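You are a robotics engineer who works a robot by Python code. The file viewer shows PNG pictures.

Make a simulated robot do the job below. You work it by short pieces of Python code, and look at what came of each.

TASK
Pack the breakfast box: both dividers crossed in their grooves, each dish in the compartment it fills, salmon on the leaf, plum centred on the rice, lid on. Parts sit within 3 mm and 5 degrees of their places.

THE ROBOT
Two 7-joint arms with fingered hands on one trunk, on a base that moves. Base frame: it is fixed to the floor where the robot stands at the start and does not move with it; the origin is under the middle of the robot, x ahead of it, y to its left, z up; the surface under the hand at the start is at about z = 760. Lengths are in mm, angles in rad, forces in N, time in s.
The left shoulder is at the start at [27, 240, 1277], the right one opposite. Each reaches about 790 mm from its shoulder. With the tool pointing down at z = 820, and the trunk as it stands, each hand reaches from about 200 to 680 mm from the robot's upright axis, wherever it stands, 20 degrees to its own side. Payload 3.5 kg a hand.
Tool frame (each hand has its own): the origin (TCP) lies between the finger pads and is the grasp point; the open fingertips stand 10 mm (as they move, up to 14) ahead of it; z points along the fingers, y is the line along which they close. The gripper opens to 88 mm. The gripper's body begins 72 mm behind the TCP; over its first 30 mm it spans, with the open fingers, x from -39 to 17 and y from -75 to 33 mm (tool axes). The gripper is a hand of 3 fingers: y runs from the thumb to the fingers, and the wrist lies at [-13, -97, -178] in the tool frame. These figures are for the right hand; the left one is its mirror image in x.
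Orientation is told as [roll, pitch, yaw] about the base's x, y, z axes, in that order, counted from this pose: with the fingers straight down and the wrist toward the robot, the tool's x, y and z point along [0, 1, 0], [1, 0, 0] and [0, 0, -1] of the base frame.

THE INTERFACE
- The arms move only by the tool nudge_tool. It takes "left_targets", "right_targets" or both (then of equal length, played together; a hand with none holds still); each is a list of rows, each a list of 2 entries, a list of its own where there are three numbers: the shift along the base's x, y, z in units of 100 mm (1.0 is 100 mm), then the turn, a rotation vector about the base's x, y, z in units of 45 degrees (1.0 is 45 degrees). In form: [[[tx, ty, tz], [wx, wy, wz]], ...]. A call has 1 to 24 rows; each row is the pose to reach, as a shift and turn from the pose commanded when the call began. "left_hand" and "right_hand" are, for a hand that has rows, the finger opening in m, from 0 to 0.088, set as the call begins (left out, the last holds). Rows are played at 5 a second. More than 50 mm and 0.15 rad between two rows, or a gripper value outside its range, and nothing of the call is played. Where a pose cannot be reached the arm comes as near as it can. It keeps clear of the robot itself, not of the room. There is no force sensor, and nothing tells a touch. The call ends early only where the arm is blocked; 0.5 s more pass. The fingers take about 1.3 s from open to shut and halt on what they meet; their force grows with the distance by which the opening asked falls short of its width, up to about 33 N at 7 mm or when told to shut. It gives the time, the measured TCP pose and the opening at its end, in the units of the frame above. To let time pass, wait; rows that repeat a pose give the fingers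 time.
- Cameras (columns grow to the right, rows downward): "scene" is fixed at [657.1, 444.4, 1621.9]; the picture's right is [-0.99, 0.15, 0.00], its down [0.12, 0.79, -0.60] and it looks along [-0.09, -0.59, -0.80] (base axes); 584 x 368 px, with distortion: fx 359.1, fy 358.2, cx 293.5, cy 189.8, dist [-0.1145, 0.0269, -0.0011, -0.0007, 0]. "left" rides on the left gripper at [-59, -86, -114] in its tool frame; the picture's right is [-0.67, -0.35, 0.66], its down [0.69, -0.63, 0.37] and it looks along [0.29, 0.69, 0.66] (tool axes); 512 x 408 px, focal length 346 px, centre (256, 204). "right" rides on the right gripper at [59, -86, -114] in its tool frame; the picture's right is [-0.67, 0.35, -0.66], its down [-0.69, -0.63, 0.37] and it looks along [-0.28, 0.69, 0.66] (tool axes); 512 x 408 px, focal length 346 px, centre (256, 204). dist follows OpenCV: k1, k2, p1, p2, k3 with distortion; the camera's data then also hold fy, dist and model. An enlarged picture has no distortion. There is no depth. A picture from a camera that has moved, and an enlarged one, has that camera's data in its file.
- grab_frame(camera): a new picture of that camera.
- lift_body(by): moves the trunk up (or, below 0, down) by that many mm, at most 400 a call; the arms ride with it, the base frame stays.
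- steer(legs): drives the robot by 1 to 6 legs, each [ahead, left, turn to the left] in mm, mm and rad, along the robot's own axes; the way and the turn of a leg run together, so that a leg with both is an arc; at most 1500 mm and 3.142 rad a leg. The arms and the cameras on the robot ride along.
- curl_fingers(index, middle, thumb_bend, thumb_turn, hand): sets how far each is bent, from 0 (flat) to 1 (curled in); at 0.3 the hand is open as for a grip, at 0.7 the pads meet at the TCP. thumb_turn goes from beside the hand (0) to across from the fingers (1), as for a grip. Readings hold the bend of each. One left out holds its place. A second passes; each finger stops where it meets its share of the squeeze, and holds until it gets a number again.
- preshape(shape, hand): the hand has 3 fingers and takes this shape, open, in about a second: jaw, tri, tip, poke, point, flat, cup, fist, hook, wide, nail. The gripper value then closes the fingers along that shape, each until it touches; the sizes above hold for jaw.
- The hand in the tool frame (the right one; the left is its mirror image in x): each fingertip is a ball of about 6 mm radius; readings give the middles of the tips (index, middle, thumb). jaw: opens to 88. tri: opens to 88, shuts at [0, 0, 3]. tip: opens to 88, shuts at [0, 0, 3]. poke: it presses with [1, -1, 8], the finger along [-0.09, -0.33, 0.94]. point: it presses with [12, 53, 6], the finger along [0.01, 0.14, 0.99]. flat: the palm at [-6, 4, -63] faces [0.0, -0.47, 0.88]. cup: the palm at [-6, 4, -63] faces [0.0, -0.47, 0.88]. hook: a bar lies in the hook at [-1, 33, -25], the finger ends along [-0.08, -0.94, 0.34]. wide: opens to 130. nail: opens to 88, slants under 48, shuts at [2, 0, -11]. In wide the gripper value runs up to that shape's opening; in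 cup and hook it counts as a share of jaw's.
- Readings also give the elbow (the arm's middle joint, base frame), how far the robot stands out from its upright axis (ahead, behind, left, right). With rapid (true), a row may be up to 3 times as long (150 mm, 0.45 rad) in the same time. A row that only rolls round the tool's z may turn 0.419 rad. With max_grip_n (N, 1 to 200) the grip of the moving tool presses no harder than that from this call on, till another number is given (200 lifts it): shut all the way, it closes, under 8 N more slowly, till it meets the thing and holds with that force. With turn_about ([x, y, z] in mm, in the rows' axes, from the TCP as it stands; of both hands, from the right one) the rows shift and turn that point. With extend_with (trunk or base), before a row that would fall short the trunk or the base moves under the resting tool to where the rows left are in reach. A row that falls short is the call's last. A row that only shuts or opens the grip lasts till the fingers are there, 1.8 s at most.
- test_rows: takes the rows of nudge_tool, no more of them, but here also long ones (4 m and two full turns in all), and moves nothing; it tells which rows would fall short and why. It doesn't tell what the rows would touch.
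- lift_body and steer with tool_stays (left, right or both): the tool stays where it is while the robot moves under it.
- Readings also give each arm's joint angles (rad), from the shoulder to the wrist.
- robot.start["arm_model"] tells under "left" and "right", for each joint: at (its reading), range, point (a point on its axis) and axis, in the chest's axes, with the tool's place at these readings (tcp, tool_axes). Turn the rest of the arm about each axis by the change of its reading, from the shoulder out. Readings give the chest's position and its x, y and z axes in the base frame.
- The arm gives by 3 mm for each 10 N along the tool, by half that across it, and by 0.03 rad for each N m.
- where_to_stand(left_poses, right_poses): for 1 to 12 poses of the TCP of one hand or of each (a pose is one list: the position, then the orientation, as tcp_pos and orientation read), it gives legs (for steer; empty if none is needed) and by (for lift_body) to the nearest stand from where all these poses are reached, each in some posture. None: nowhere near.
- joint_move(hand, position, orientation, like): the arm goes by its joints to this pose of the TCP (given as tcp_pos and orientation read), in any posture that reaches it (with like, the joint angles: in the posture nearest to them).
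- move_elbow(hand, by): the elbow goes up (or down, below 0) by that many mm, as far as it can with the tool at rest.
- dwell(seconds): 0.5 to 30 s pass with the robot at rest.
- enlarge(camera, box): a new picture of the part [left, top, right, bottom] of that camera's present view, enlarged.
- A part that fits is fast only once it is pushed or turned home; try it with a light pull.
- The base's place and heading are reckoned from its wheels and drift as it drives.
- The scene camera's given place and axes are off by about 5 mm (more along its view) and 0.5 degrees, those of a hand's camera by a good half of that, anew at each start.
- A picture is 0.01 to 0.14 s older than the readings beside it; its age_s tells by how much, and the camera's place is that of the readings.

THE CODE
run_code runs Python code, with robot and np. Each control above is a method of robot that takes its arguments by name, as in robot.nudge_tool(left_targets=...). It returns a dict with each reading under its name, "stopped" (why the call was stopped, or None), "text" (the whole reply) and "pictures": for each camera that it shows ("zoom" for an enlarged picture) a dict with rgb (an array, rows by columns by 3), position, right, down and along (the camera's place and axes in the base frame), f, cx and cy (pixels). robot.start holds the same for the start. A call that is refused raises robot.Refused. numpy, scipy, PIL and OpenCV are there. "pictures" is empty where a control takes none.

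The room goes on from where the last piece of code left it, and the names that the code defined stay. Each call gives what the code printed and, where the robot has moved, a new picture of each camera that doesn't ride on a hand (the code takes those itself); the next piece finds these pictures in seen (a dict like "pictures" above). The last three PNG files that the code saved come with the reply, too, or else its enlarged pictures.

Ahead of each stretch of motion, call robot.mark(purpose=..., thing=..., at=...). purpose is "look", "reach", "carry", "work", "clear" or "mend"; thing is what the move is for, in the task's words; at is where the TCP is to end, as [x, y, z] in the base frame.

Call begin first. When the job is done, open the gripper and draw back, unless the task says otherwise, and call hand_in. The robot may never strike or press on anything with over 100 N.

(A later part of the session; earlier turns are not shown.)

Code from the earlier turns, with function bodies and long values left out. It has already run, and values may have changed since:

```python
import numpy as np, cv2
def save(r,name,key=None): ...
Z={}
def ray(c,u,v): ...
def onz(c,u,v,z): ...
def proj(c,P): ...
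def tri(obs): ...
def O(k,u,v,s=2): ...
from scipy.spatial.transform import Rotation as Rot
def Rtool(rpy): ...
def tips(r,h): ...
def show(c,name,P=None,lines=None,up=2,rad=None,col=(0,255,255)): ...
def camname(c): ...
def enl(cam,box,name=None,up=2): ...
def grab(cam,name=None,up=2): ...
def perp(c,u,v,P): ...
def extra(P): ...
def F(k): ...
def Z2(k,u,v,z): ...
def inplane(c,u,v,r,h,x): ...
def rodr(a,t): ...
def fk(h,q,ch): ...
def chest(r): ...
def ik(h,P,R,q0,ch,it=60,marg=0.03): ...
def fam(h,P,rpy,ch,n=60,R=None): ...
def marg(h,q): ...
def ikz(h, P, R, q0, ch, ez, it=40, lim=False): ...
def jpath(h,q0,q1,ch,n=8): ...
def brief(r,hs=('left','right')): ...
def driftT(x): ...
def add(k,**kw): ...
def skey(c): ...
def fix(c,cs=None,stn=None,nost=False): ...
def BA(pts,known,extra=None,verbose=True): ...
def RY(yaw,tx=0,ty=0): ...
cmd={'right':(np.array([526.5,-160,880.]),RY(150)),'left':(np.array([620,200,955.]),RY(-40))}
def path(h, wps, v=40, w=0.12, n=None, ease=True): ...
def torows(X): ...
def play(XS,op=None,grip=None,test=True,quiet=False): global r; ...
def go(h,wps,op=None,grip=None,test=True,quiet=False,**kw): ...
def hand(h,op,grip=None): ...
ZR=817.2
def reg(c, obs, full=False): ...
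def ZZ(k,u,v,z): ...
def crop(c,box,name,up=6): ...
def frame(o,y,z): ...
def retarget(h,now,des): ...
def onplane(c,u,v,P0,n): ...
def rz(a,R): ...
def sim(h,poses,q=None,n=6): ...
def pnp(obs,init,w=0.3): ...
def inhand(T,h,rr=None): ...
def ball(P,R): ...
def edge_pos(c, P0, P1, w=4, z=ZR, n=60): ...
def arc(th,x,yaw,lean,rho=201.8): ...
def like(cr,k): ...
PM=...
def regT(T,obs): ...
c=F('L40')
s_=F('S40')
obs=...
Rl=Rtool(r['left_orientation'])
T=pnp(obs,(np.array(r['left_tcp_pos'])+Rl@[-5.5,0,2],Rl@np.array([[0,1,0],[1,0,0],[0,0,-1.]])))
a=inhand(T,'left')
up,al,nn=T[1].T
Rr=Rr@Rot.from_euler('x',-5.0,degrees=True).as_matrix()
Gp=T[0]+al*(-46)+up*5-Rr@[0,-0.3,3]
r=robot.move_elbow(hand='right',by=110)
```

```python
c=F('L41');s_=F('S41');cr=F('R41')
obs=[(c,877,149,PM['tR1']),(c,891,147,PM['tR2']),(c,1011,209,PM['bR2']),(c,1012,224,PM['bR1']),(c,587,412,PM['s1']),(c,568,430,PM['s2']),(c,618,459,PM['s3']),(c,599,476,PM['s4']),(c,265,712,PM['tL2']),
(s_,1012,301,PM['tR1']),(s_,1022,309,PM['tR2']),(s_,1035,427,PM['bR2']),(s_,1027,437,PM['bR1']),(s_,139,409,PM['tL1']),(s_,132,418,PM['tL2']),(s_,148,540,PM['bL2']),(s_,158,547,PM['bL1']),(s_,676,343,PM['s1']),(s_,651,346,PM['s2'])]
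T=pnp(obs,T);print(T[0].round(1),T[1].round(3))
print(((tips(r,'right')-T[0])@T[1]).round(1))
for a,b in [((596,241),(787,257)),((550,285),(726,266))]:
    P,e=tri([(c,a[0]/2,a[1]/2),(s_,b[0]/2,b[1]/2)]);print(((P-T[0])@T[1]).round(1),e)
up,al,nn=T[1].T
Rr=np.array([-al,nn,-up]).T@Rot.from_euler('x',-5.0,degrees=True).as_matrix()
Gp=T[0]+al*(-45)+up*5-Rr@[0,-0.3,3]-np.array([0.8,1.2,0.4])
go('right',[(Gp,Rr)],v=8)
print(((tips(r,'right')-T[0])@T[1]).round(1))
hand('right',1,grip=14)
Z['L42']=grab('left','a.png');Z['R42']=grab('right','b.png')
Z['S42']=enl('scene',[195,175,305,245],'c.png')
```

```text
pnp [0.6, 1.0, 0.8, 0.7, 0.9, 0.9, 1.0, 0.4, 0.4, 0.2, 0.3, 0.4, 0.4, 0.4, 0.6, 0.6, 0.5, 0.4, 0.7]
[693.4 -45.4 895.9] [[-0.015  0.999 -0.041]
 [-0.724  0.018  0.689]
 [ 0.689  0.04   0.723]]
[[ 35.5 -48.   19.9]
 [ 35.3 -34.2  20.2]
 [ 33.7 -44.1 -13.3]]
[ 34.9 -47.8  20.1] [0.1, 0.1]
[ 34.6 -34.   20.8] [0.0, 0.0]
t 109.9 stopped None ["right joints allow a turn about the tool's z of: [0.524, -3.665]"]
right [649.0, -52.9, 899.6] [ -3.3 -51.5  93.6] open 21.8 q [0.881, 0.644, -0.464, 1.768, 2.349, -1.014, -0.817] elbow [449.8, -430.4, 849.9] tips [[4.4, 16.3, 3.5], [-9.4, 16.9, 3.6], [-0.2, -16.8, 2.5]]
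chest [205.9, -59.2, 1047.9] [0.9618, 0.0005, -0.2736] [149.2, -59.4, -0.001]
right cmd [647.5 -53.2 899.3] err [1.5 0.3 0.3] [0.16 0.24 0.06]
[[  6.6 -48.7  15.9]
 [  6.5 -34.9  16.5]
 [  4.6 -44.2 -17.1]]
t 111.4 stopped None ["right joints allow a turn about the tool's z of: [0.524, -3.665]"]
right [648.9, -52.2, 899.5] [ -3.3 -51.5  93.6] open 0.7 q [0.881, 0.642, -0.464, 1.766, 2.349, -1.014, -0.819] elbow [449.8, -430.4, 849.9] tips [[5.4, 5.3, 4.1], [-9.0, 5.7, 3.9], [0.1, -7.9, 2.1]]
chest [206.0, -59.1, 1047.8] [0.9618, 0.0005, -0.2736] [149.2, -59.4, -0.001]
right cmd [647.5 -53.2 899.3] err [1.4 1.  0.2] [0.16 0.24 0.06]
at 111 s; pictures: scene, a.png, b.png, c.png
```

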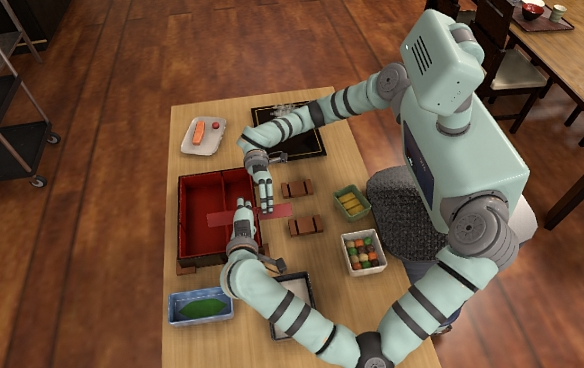

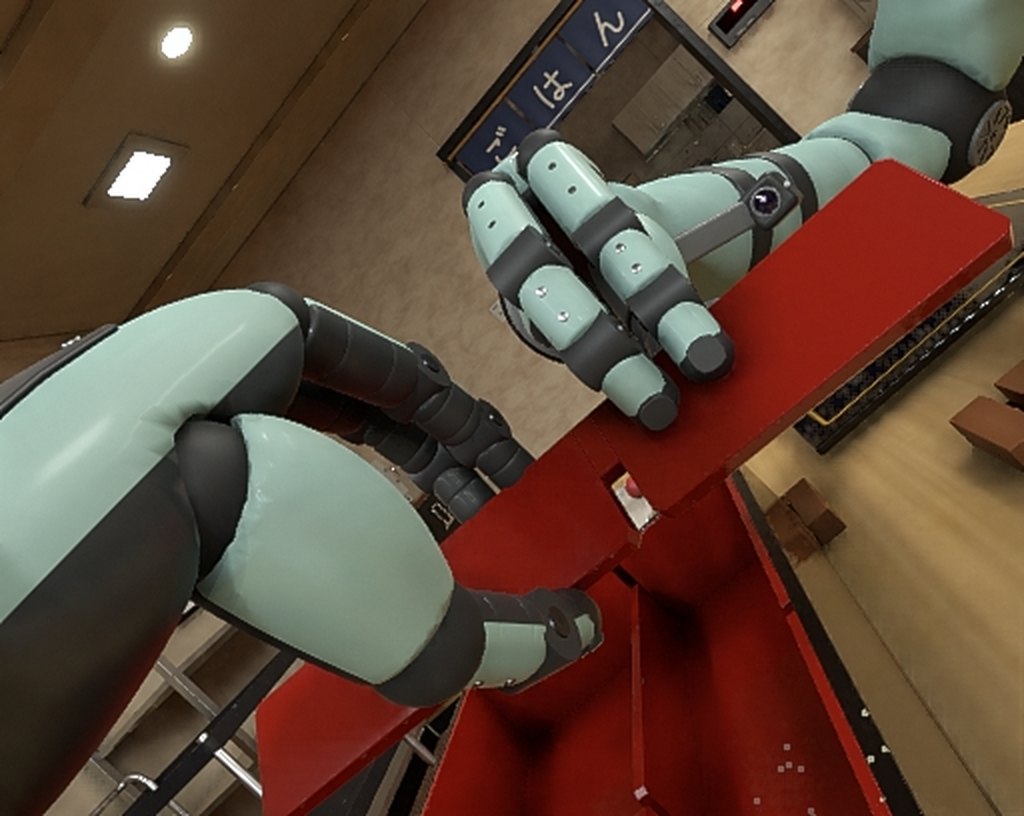

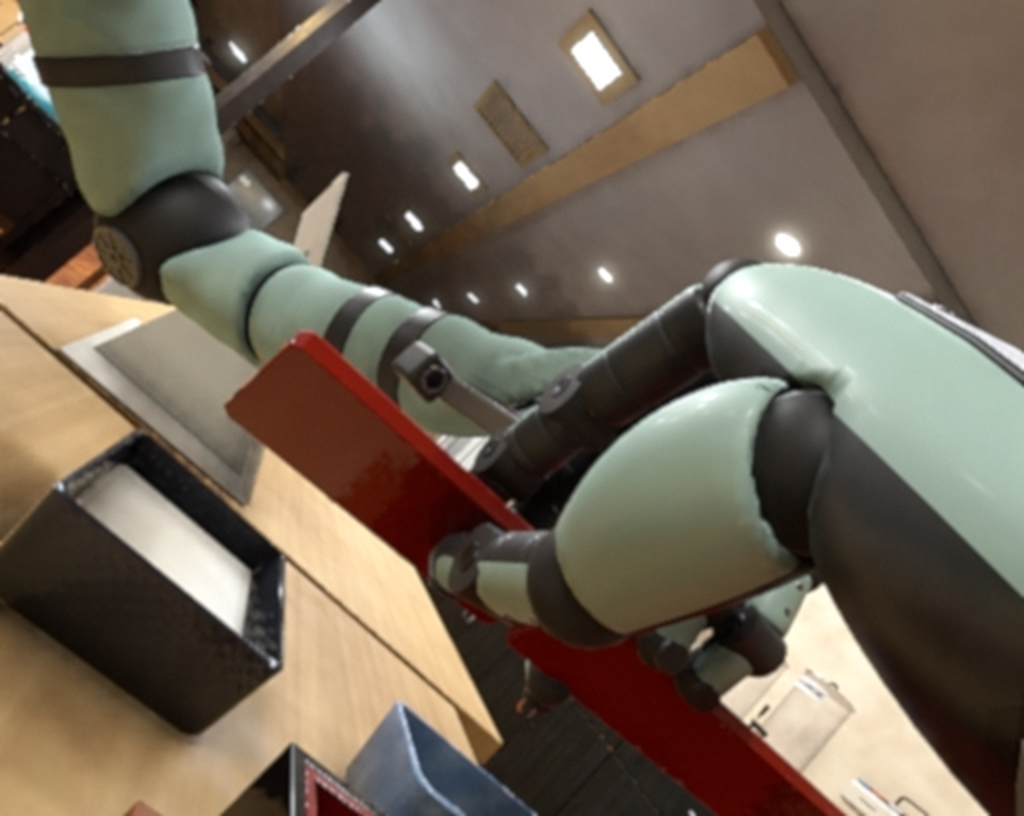

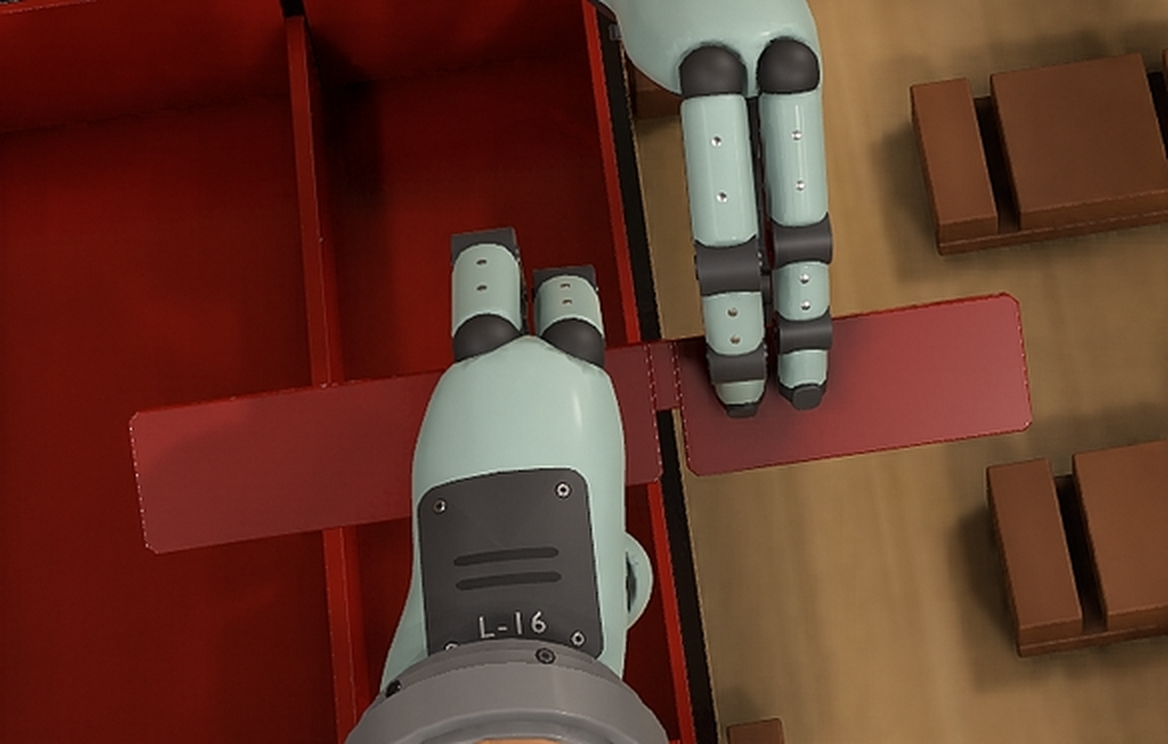

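```python
robot.mark(purpose='clear',thing='short divider',at=[640,150,950])
P,R=cmd['left']
play({'left':np.zeros((3,6))},{'left':48},test=False)
Z['L43']=grab('left','a.png');Z['R43']=grab('right','b.png')
brief(r,['right'])
```

```text
t 113.2 stopped None ["left joints allow a turn about the tool's z of: [1.222, -0.698]"]
left [699.0, -44.4, 899.4] [  0.1 -41.9 -90.1] open 46.1 q [1.049, 0.691, -0.503, 1.571, 2.374, -1.159, -0.705] elbow [486.8, 309.5, 891.3] tips [[-4.3, 28.9, 2.6], [8.6, 30.3, 2.8], [0.0, -30.1, 3.3]]
chest [205.9, -59.1, 1047.8] [0.9618, 0.0005, -0.2736] [149.2, -59.4, -0.001]
left cmd [700. -45. 900.] err [-1.   0.6 -0.6] [ 0.06 -0.04 -0.09]
t 113.2 stopped None ["left joints allow a turn about the tool's z of: [1.222, -0.698]"]
right [648.9, -52.2, 899.5] [ -3.3 -51.5  93.5] open 0.3 q [0.881, 0.642, -0.464, 1.766, 2.349, -1.014, -0.819] elbow [449.8, -430.4, 849.9] tips [[3.9, 6.2, 3.2], [-9.9, 4.5, 2.6], [1.2, -5.6, 2.0]]
chest [205.9, -59.1, 1047.8] [0.9618, 0.0005, -0.2736] [149.2, -59.4, -0.001]
at 113 s; pictures: scene, a.png, b.png
```

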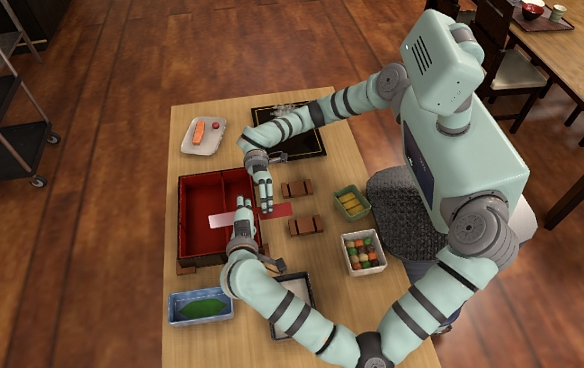

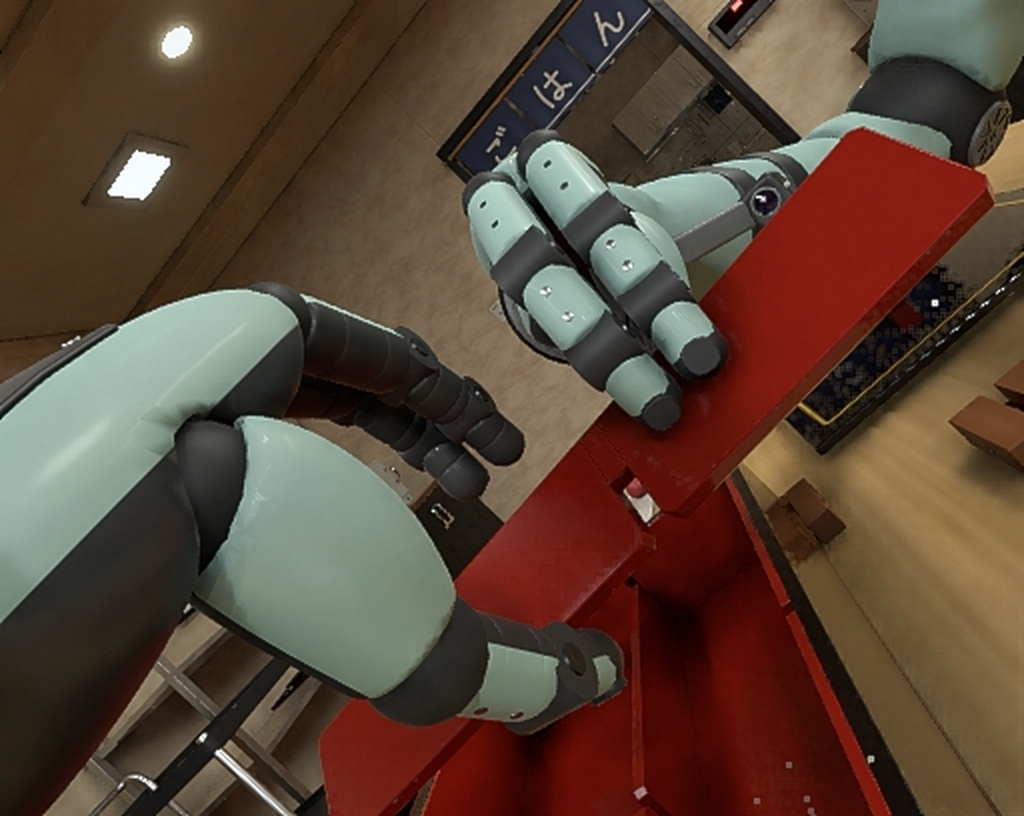

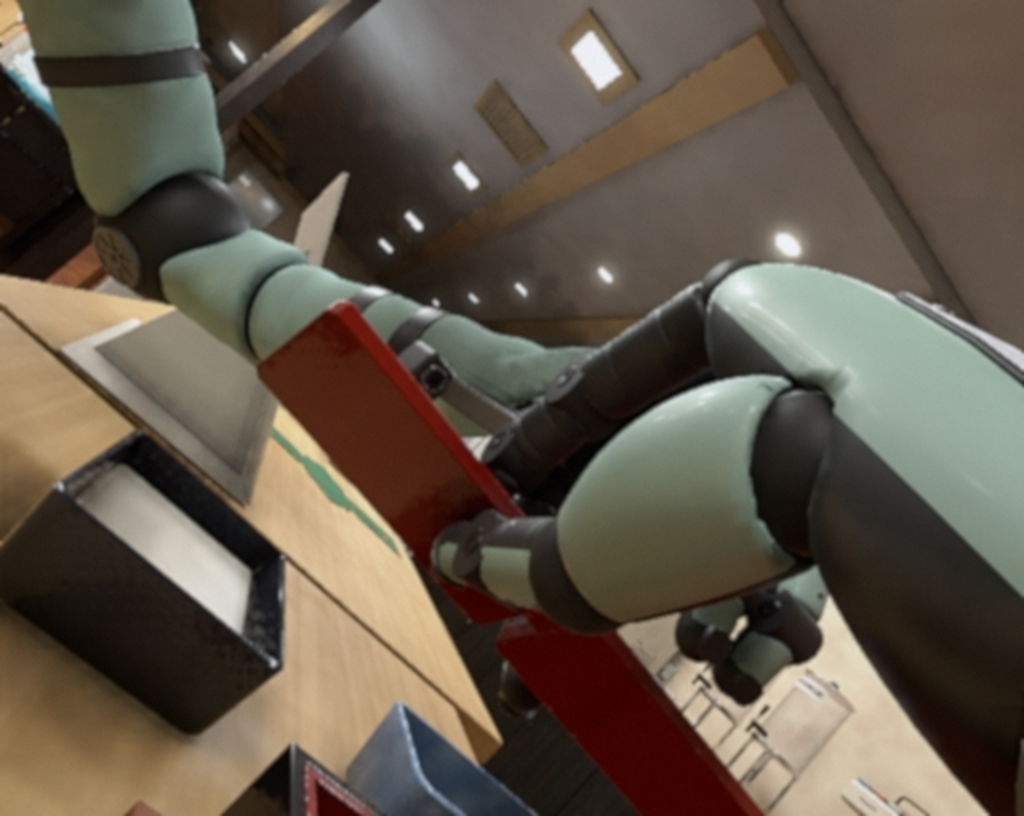

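```python
Z['S43']=enl('scene',[195,175,305,245],'c.png')
Z['L43b']=grab('left','a.png')
Z['R43b']=enl('right',[100,130,320,350],'b.png')
print(np.abs(Z['L43b']['rgb'].astype(int)-Z['L43']['rgb']).mean())
```

```text
8.576747919219772
at 113 s; pictures: c.png, a.png, b.png
```

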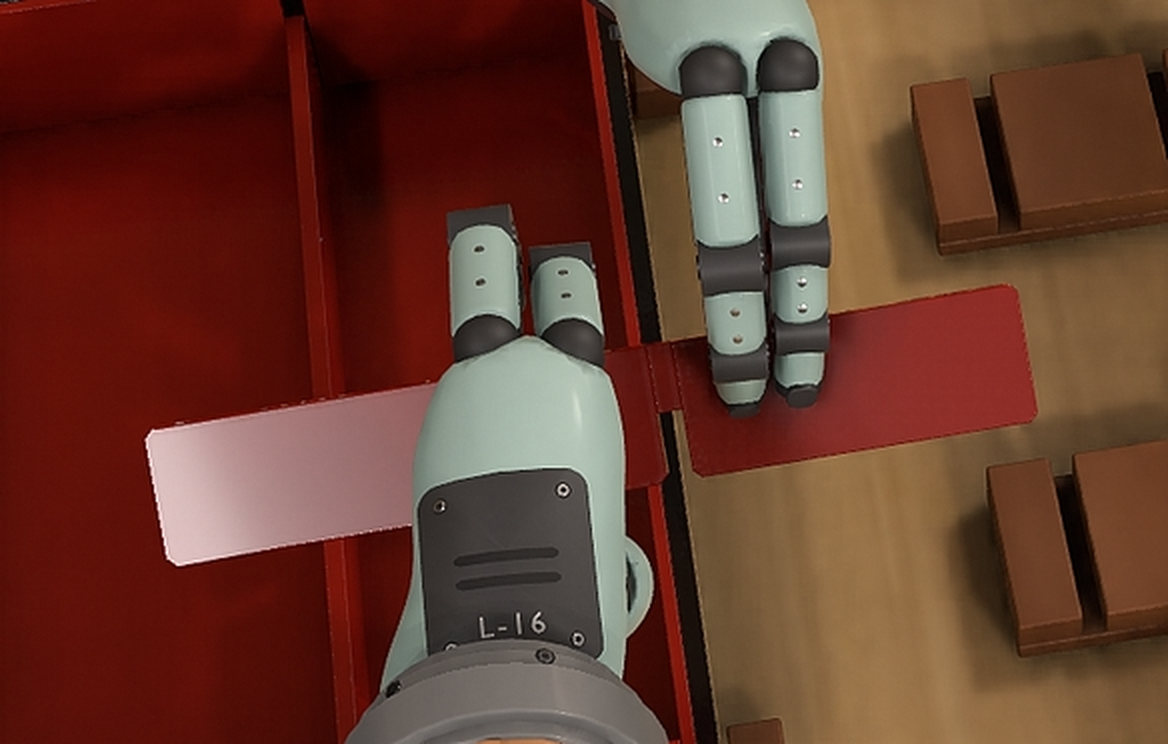

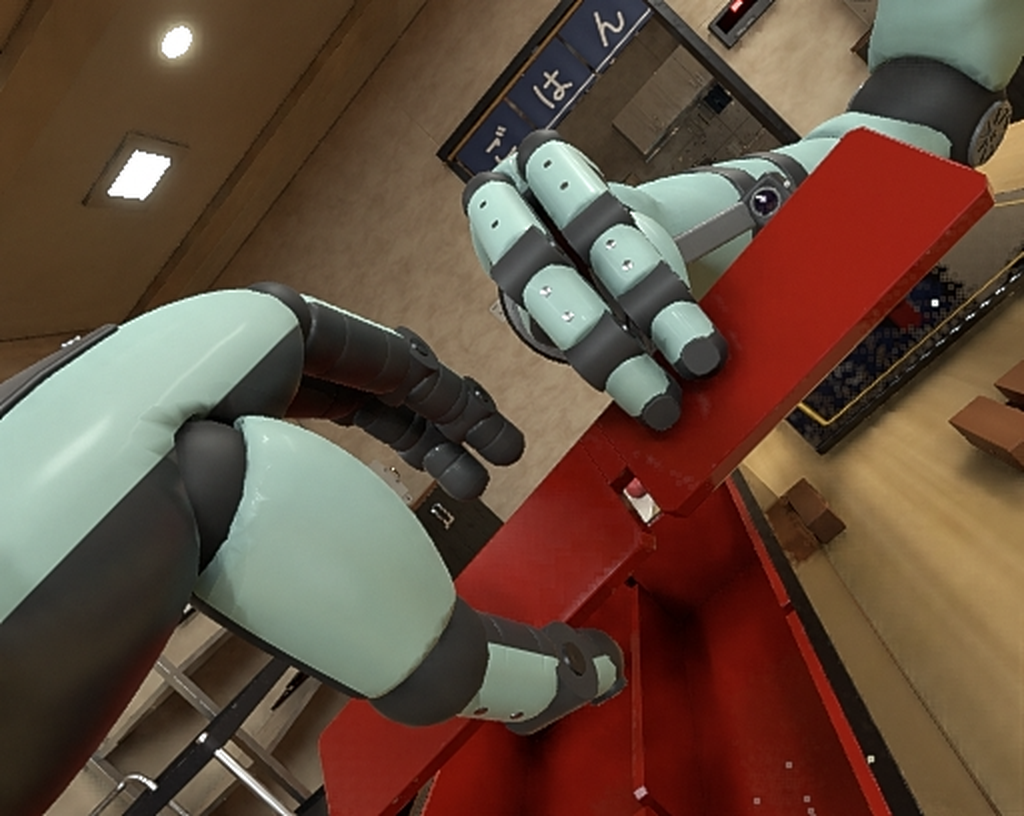

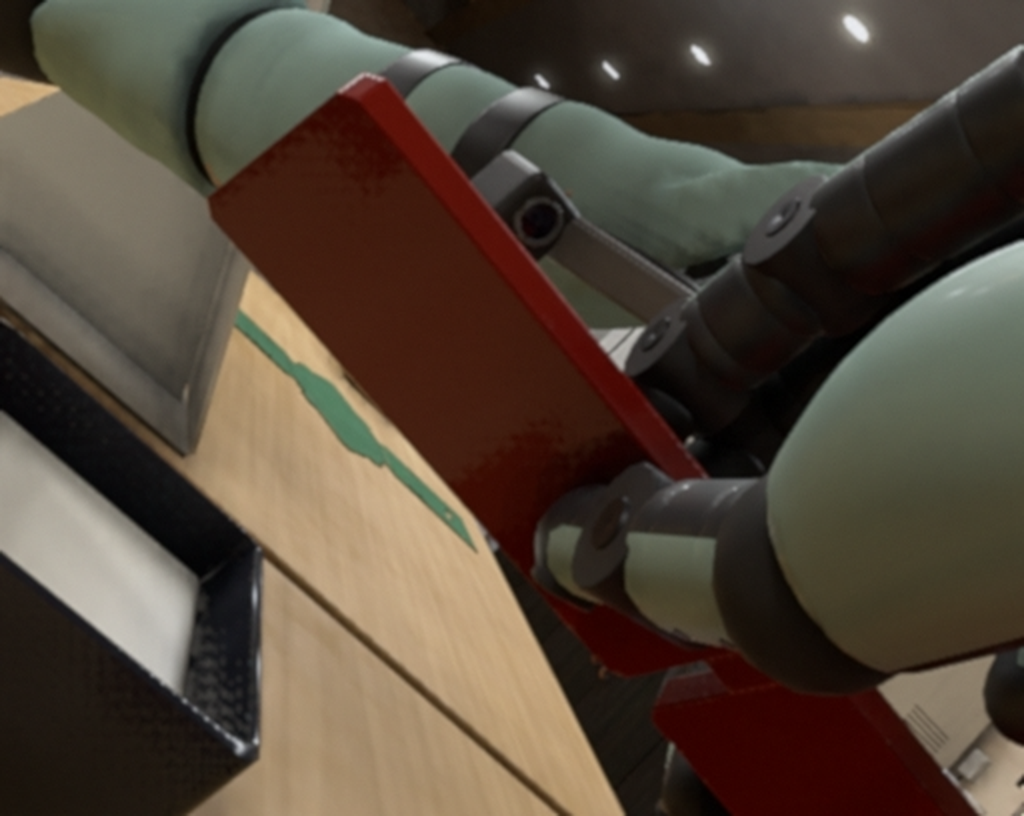

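```python
c=F('L43');s_=F('S43');cr=F('R43b')
def other(n): m=list(PM[n]);m[2]=-2.2;return m
obs=[(c,849,133,PM['tR1']),(c,862,128,PM['tR2']),(c,986,176,PM['bR2']),(c,987,191,PM['bR1']),(c,318,741,PM['tL2']),
(s_,1008,285,PM['tR1']),(s_,1017,292,PM['tR2']),(s_,1038,413,PM['bR2']),(s_,1031,422,PM['bR1']),(s_,152,431,PM['tL1']),(s_,145,441,PM['tL2']),(s_,167,559,PM['bL2']),(s_,177,566,PM['bL1']),
(cr,362,105,other('tR1')),(cr,339,93,other('tR2')),(cr,209,201,other('bR2')),(cr,212,218,other('bR1'))]
T=pnp(obs,T);print(T[0].round(1),T[1].round(3))
TR=inhand(T,'right');print(TR[0].round(1),TR[1].round(3))
print(((tips(r,'right')-T[0])@T[1]).round(1));print(((tips(r,'left')-T[0])@T[1]).round(1))
```

```text
pnp [0.6, 0.8, 0.5, 0.5, 0.9, 0.9, 0.7, 1.0, 1.0, 1.1, 1.1, 1.0, 1.0, 1.0, 0.8, 0.9, 0.8]
[693.5 -47.9 890.8] [[ 0.046  0.997  0.066]
 [-0.752 -0.009  0.66 ]
 [ 0.658 -0.08   0.749]]
[-44.4  -5.8   9.2] [[-0.056 -0.993 -0.103]
 [ 0.046 -0.106  0.993]
 [-0.997  0.051  0.052]]
[[  3.8 -49.5   6.6]
 [  5.1 -35.7   6.3]
 [  4.6 -45.6  -4.9]]
[[ 32.   -0.8   6.5]
 [ 34.   12.    7.1]
 [-26.7   6.4   5.5]]
at 113 s; pictures: none, as the robot has not moved
```

```python
def platedes(c,yaw=1.21):
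    a=np.radians(yaw);al=np.array([np.cos(a),np.sin(a),0]);up=np.array([0,0,1.]);return np.array(c,float),np.array([up,al,np.cross(up,al)]).T
des=platedes([783.0,-102.0,843])
tg=retarget('right',T,des);print(tg[0])
P,R=cmd['left']
XL=path('left',[(P-R[:,2]*35,R,14),([715,150,925],RY(-58),35)])
Pm=(cmd['right'][0]+tg[0])/2+[0,-10,12];Rm=Rot.from_rotvec(Rot.from_matrix(tg[1]@cmd['right'][1].T).as_rotvec()*0.65).as_matrix()@cmd['right'][1]
XR=path('right',[(Pm,Rm,20),(tg[0]+[0,0,14],tg[1],20),(tg[0],tg[1],7)])
XR=np.vstack([np.zeros((2,6)),XR])
robot.mark(purpose='carry',thing='short divider',at=[738,-102,790])
play({'left':XL,'right':XR})
Z['L44']=enl('left',[230,0,440,150],'a.png');Z['R44']=grab('right','b.png')
Z['S44']=enl('scene',[170,185,270,245],'c.png')
```

```text
[ 736.4865768  -103.2429338   850.46760015]
t 117.2 stopped None ["left joints allow a turn about the tool's z of: [1.047, -2.793]", "right joints allow a turn about the tool's z of: [3.142, -1.222]"]
left [716.9, 149.7, 925.7] [ -0.1  -0.2 -58.2] open 46.1 q [1.326, 1.29, -0.754, 1.77, 2.129, -1.37, 0.131] elbow [451.5, 411.3, 1041.2] tips [[-4.3, 28.9, 2.6], [8.6, 30.3, 2.8], [0.0, -30.1, 3.3]]
right [737.6, -103.2, 851.5] [-3.1 -2.2 97.7] open 0.4 q [1.447, 0.726, -0.883, 1.356, 2.215, -1.503, -0.471] elbow [540.7, -398.3, 984.2] tips [[3.9, 6.2, 3.2], [-7.9, 5.1, 2.8], [0.3, -7.2, 1.8]]
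chest [207.5, -58.6, 1046.2] [0.9614, 0.0003, -0.2753] [149.2, -59.4, -0.001]
left cmd [715. 150. 925.] err [ 1.9 -0.3  0.7] [-0.18 -0.04 -0.16]
right cmd [ 736.5 -103.2  850.5] err [1.1 0.  1. ] [-0.28  0.22  0.25]
at 117 s; pictures: scene, a.png, b.png, c.png
```

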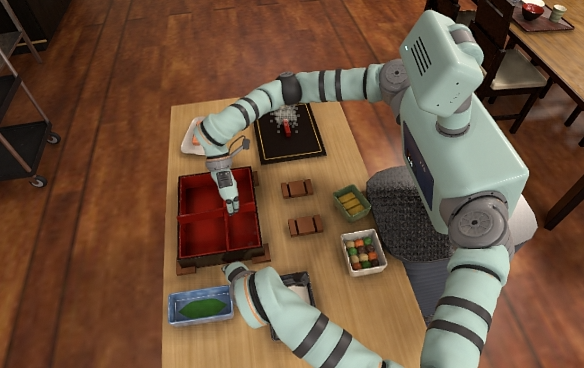

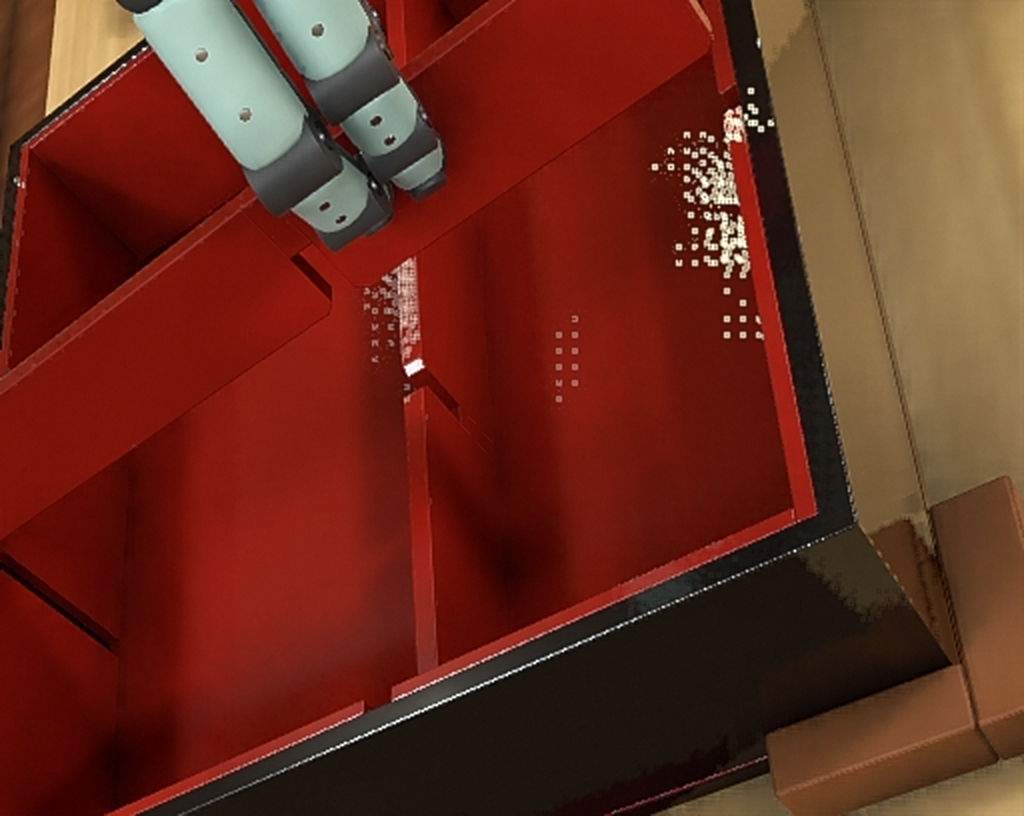

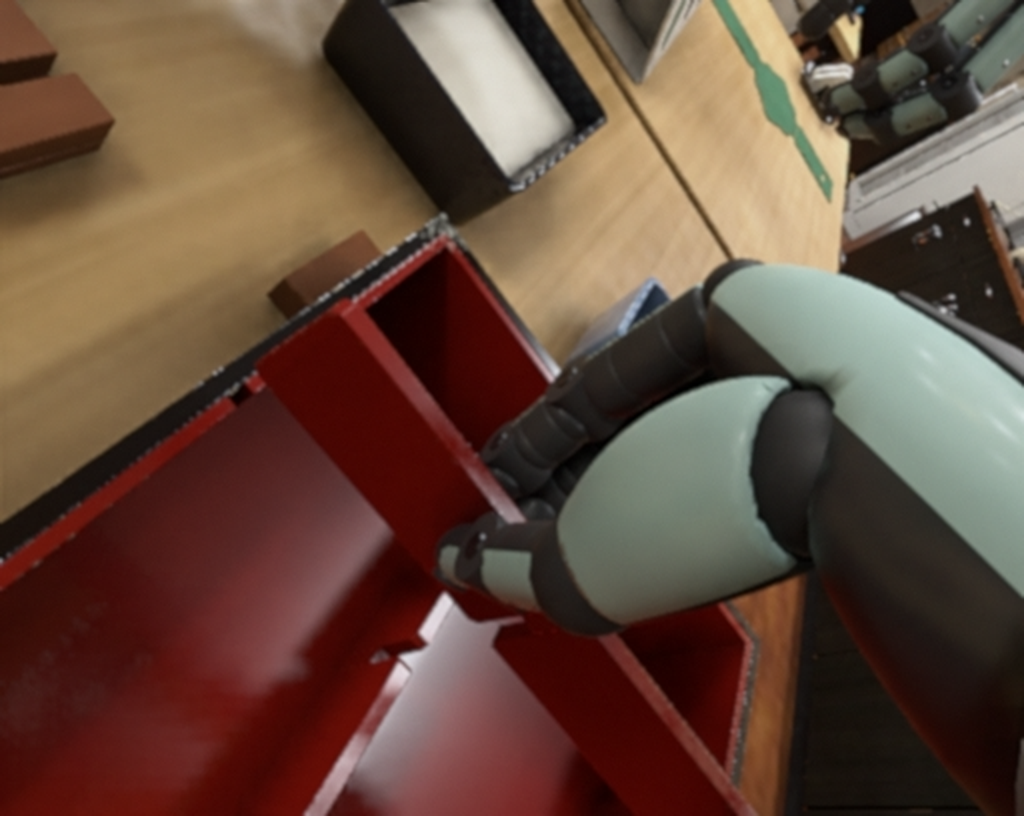

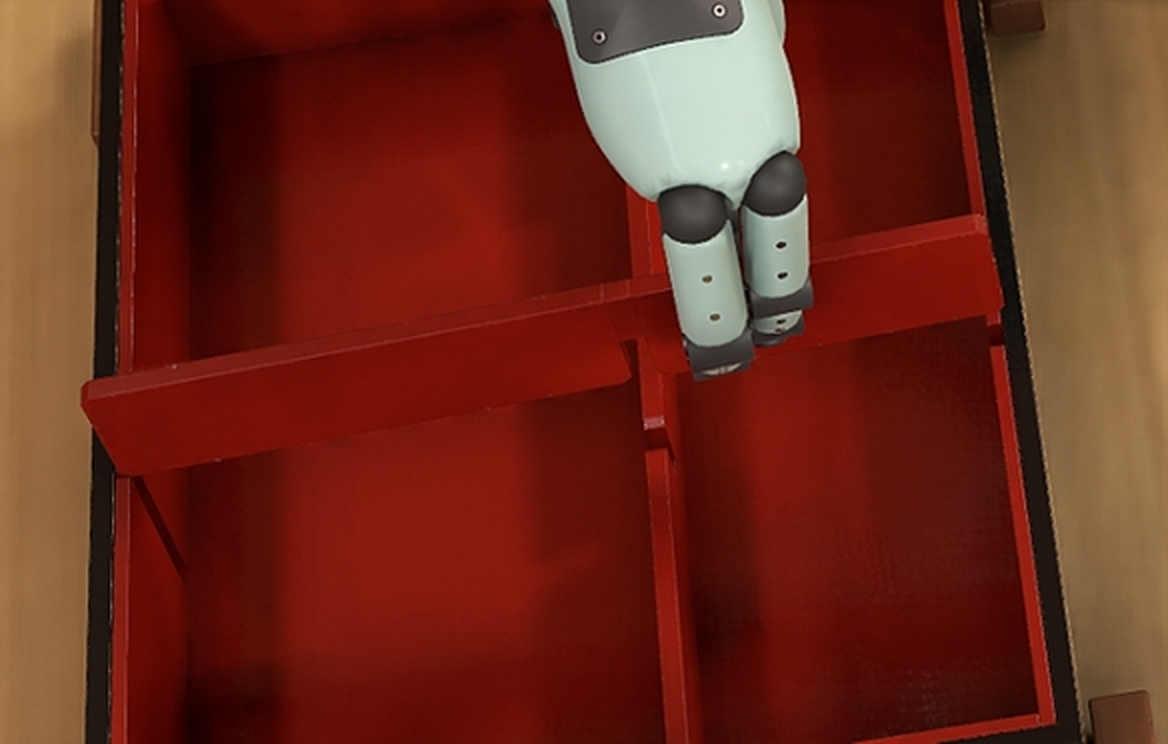

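```python
Z['L45']=grab('left','L45.png')
Z['S45']=enl('scene',[150,170,270,246],'S45.png')
print(proj(F('S44'),np.array([[783,-102,843]])))
for k in ['S44','L44','R44']: print(k,{a:Z[k][a] for a in ('f','cx','cy')},Z[k]['rgb'].shape)
show(F('S44'),'S44.png')
```

```text
[[272.77868048 169.14087355]]
S44 {'f': 2057.6, 'cx': 718.8, 'cy': 38.5} (372, 584, 3)
L44 {'f': 842.6, 'cx': 63.4, 'cy': 497.4} (408, 512, 3)
R44 {'f': 345.6, 'cx': 256.0, 'cy': 204.0} (408, 512, 3)
at 117 s; pictures: L45.png, S45.png, S44.png
```

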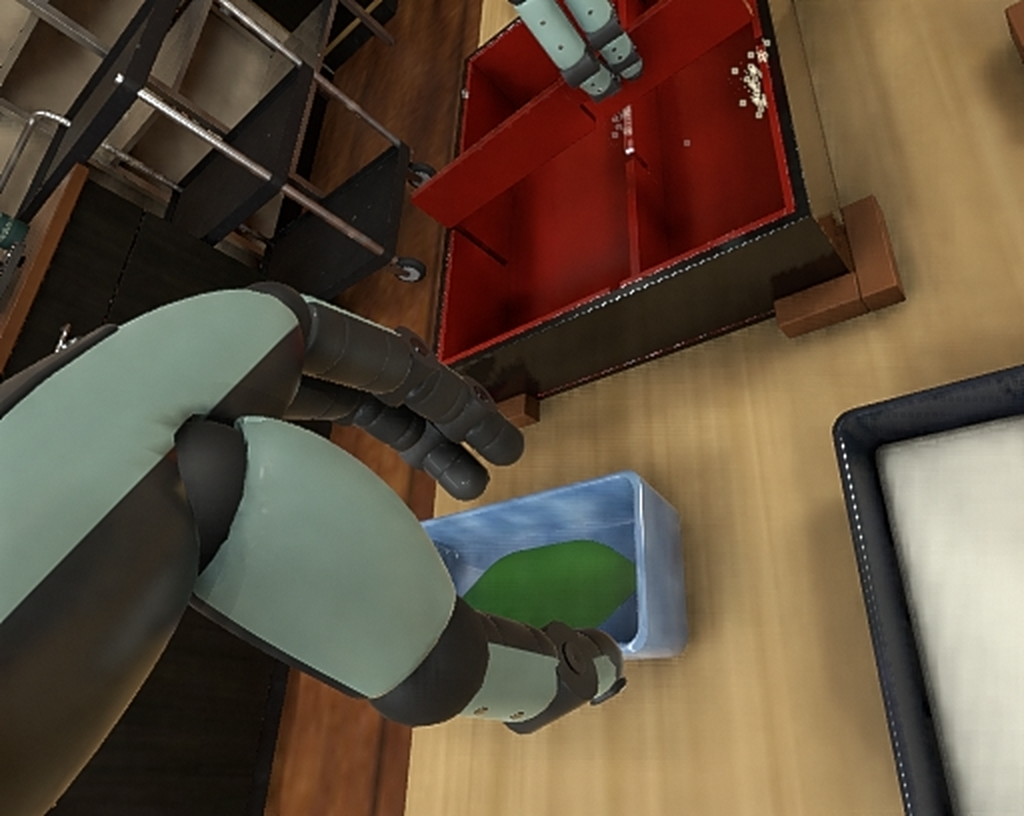

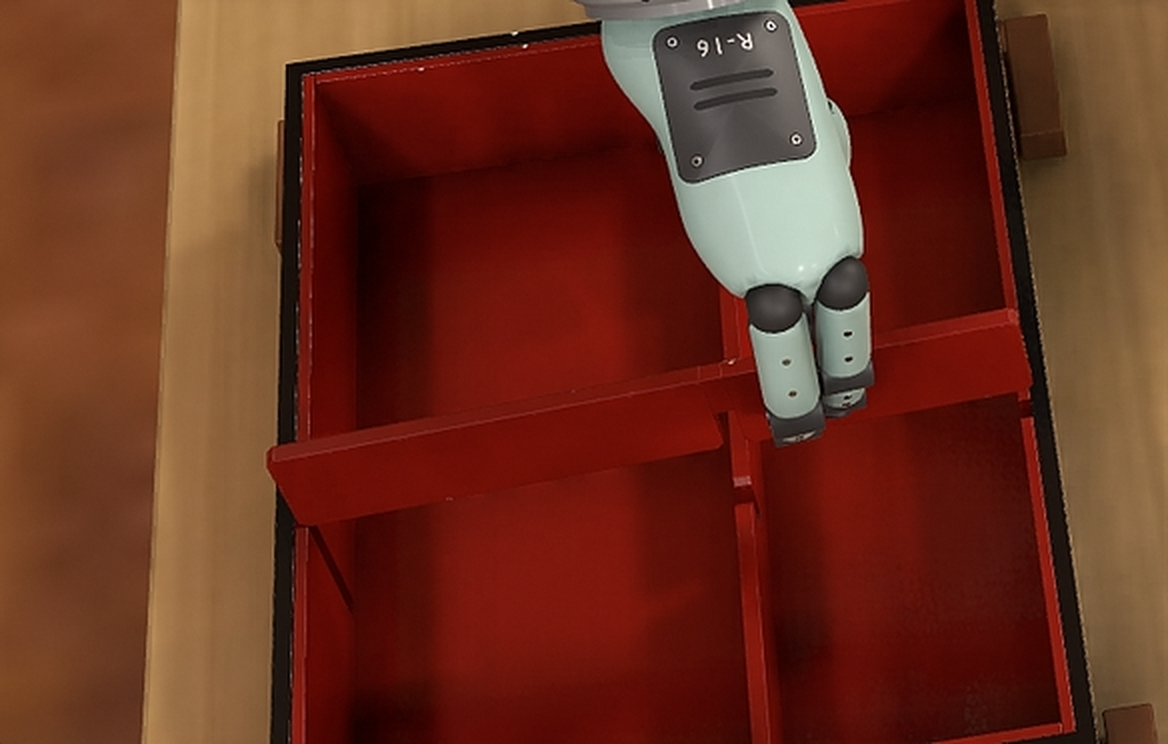

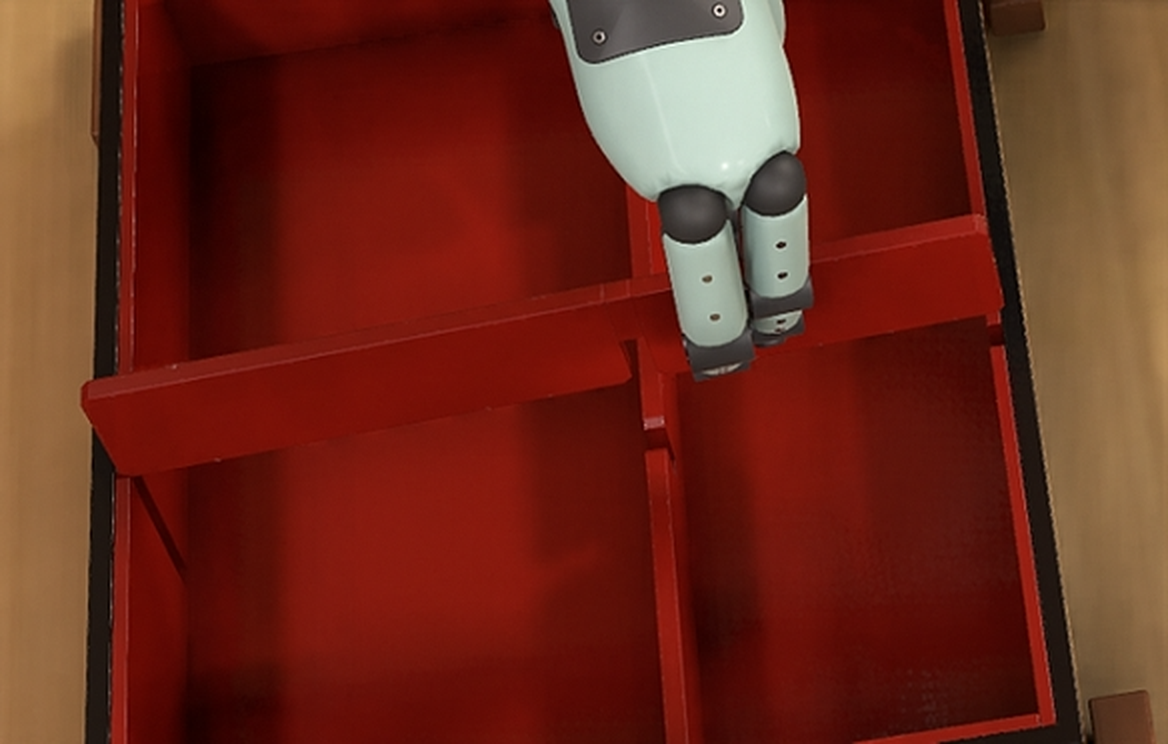

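```python
Z['L45a']=enl('left',[195,65,285,137],'L45a.png')
Z['L45b']=enl('left',[290,0,400,88],'L45b.png')
Z['R45']=enl('right',[80,110,240,237],'R45.png')
```

```text
at 117 s; pictures: L45a.png, L45b.png, R45.png
```

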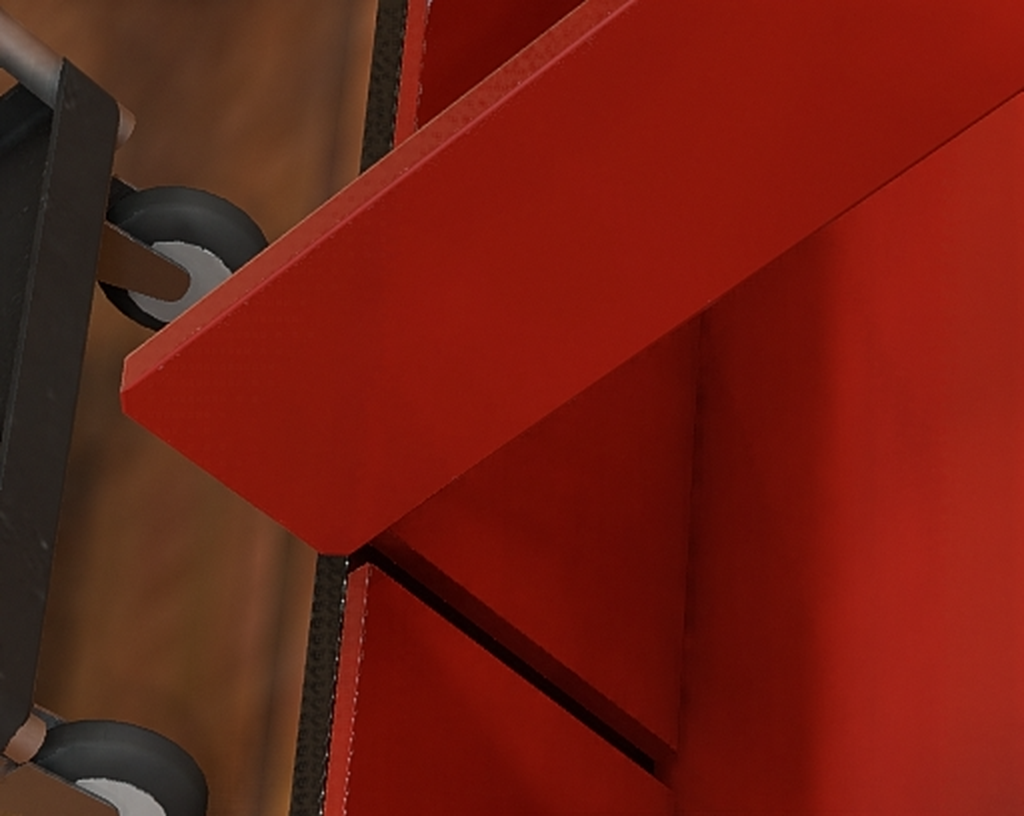

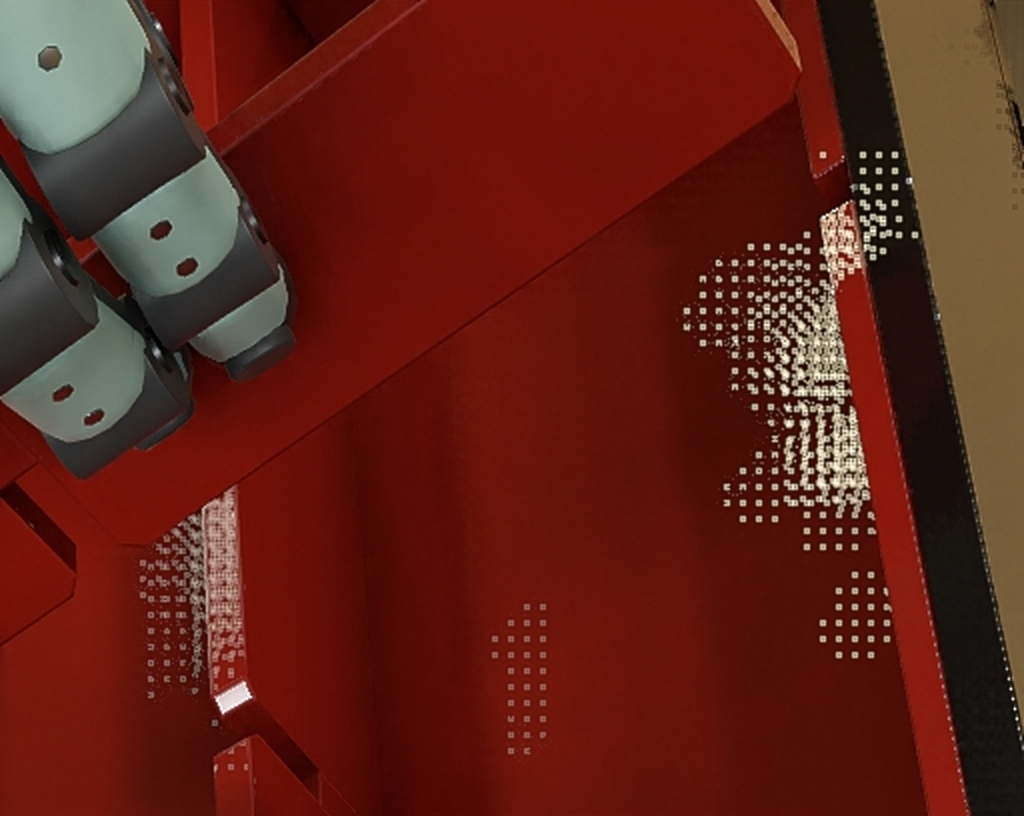

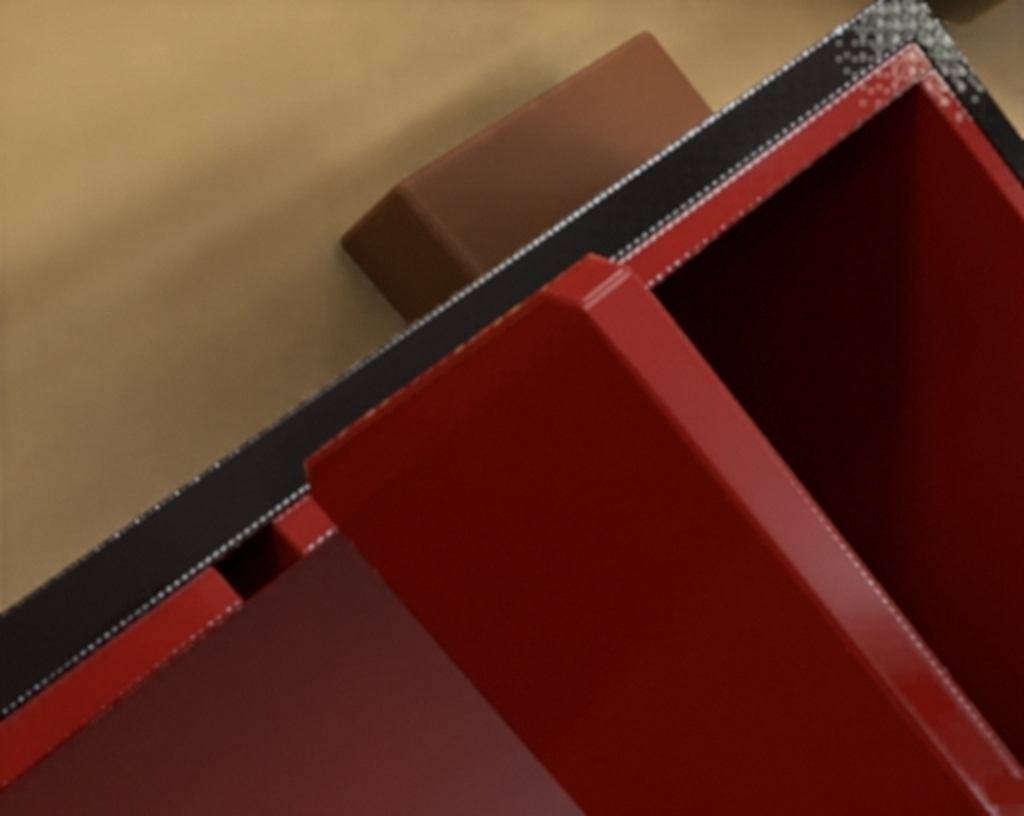

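```python
S=F('S44');La=F('L45a');Lb=F('L45b')
print('far +y back/front  L',ZZ('L45a',348,572,ZR),ZZ('L45a',370,565,ZR),' S',ZZ('S44',118,480,ZR),ZZ('S44',132,478,ZR))
print('near -y front/back L',ZZ('L45b',815,177,ZR),ZZ('L45b',843,160,ZR))
print('near +y front/back L',ZZ('L45b',821,218,ZR),ZZ('L45b',851,201,ZR),' S',ZZ('S44',990,347,ZR),ZZ('S44',1003,345,ZR))
print('near R',[ZZ('R45',u,v,ZR).round(1) for u,v in[(212,567),(243,603),(272,523),(304,554),(916,43)]])
print('box NL red S',ZZ('S44',1056,725,ZR), 'slot',ZZ('S44',643,418,798),ZZ('S44',663,416,798),ZZ('S44',646,453,798),ZZ('S44',667,450,798))
obs=[(La,124,391,PM['tL1']),(La,122,410,PM['tL2']),(La,318,552,PM['bL2']),(La,347,555,PM['bL1']),(La,126,358,other('tL1')),
(Lb,801,68,PM['bR2']),(Lb,795,95,PM['bR1']),(Lb,74,594,PM['m2']),(Lb,77,570,PM['m2b']),
(S,89,383,other('tL1')),(S,88,398,PM['tL1']),(S,118,472,PM['bL2']),(S,130,477,PM['bL1']),(S,976,215,other('tR1')),(S,979,230,PM['tR1']),(S,1003,303,PM['bR2']),(S,997,312,PM['bR1'])]
T=pnp(obs,platedes([783,-102,843]))
def rep(T):
    o,R=T
    for n,m in [('far bottom',[-15.9,101.2,0]),('near bottom',[-15.9,-101.2,0]),('far top',[15.9,101.2,0]),('near top',[15.9,-101.2,0]),('slot mouth',[-15.9,-18.3,0])]: print(n,(o+R@np.array(m)).round(1))
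    print('yaw',np.degrees(np.arctan2(R[1,1],R[0,1])).round(2),'pitch(far up +)',np.degrees(np.arcsin(R[2,1])).round(2),'lean(top to +y)',np.degrees(np.arcsin(-R[2,2])).round(2))
rep(T)
```

```text
far +y back/front  L [886.21071259 -98.30823963 817.2       ] [882.5728844  -97.41077881 817.2       ]  S [884.29596693 -96.32995491 817.2       ] [881.16253914 -96.3690668  817.2       ]
near -y front/back L [ 685.22103699 -108.00190552  817.2       ] [ 682.33245691 -108.03942503  817.2       ]
near +y front/back L [ 685.22212205 -101.8284749   817.2       ] [ 682.17185328 -101.73804653  817.2       ]  S [ 685.03141784 -101.14508536  817.2       ] [ 681.99468534 -101.22322108  817.2       ]
near R [array([ 683.6, -106.5,  817.2]), array([ 686.9, -106.5,  817.2]), array([ 683.6, -100.3,  817.2]), array([686.7, -99.9, 817.2]), array([681.3,   1. , 817.2])]
box NL red S [679.54659522  -0.70133375 817.2       ] slot [ 768.11514051 -106.94480799  798.        ] [ 763.43978145 -106.76238078  798.        ] [767.79406056 -97.12761737 798.        ] [762.90387129 -97.18219775 798.        ]
pnp [0.4, 0.2, 0.3, 0.1, 0.3, 0.2, 0.2, 0.1, 0.2, 0.6, 0.3, 0.2, 0.5, 0.1, 0.1, 0.6, 0.4]
far bottom [882.  -95.6 822.8]
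near bottom [ 680.  -103.8  831.2]
far top [883.4 -96.2 854.6]
near top [ 681.3 -104.4  863. ]
slot mouth [ 762.7 -100.4  827.8]
yaw 2.33 pitch(far up +) -2.37 lean(top to +y) -1.27
at 117 s; pictures: none, as the robot has not moved
```

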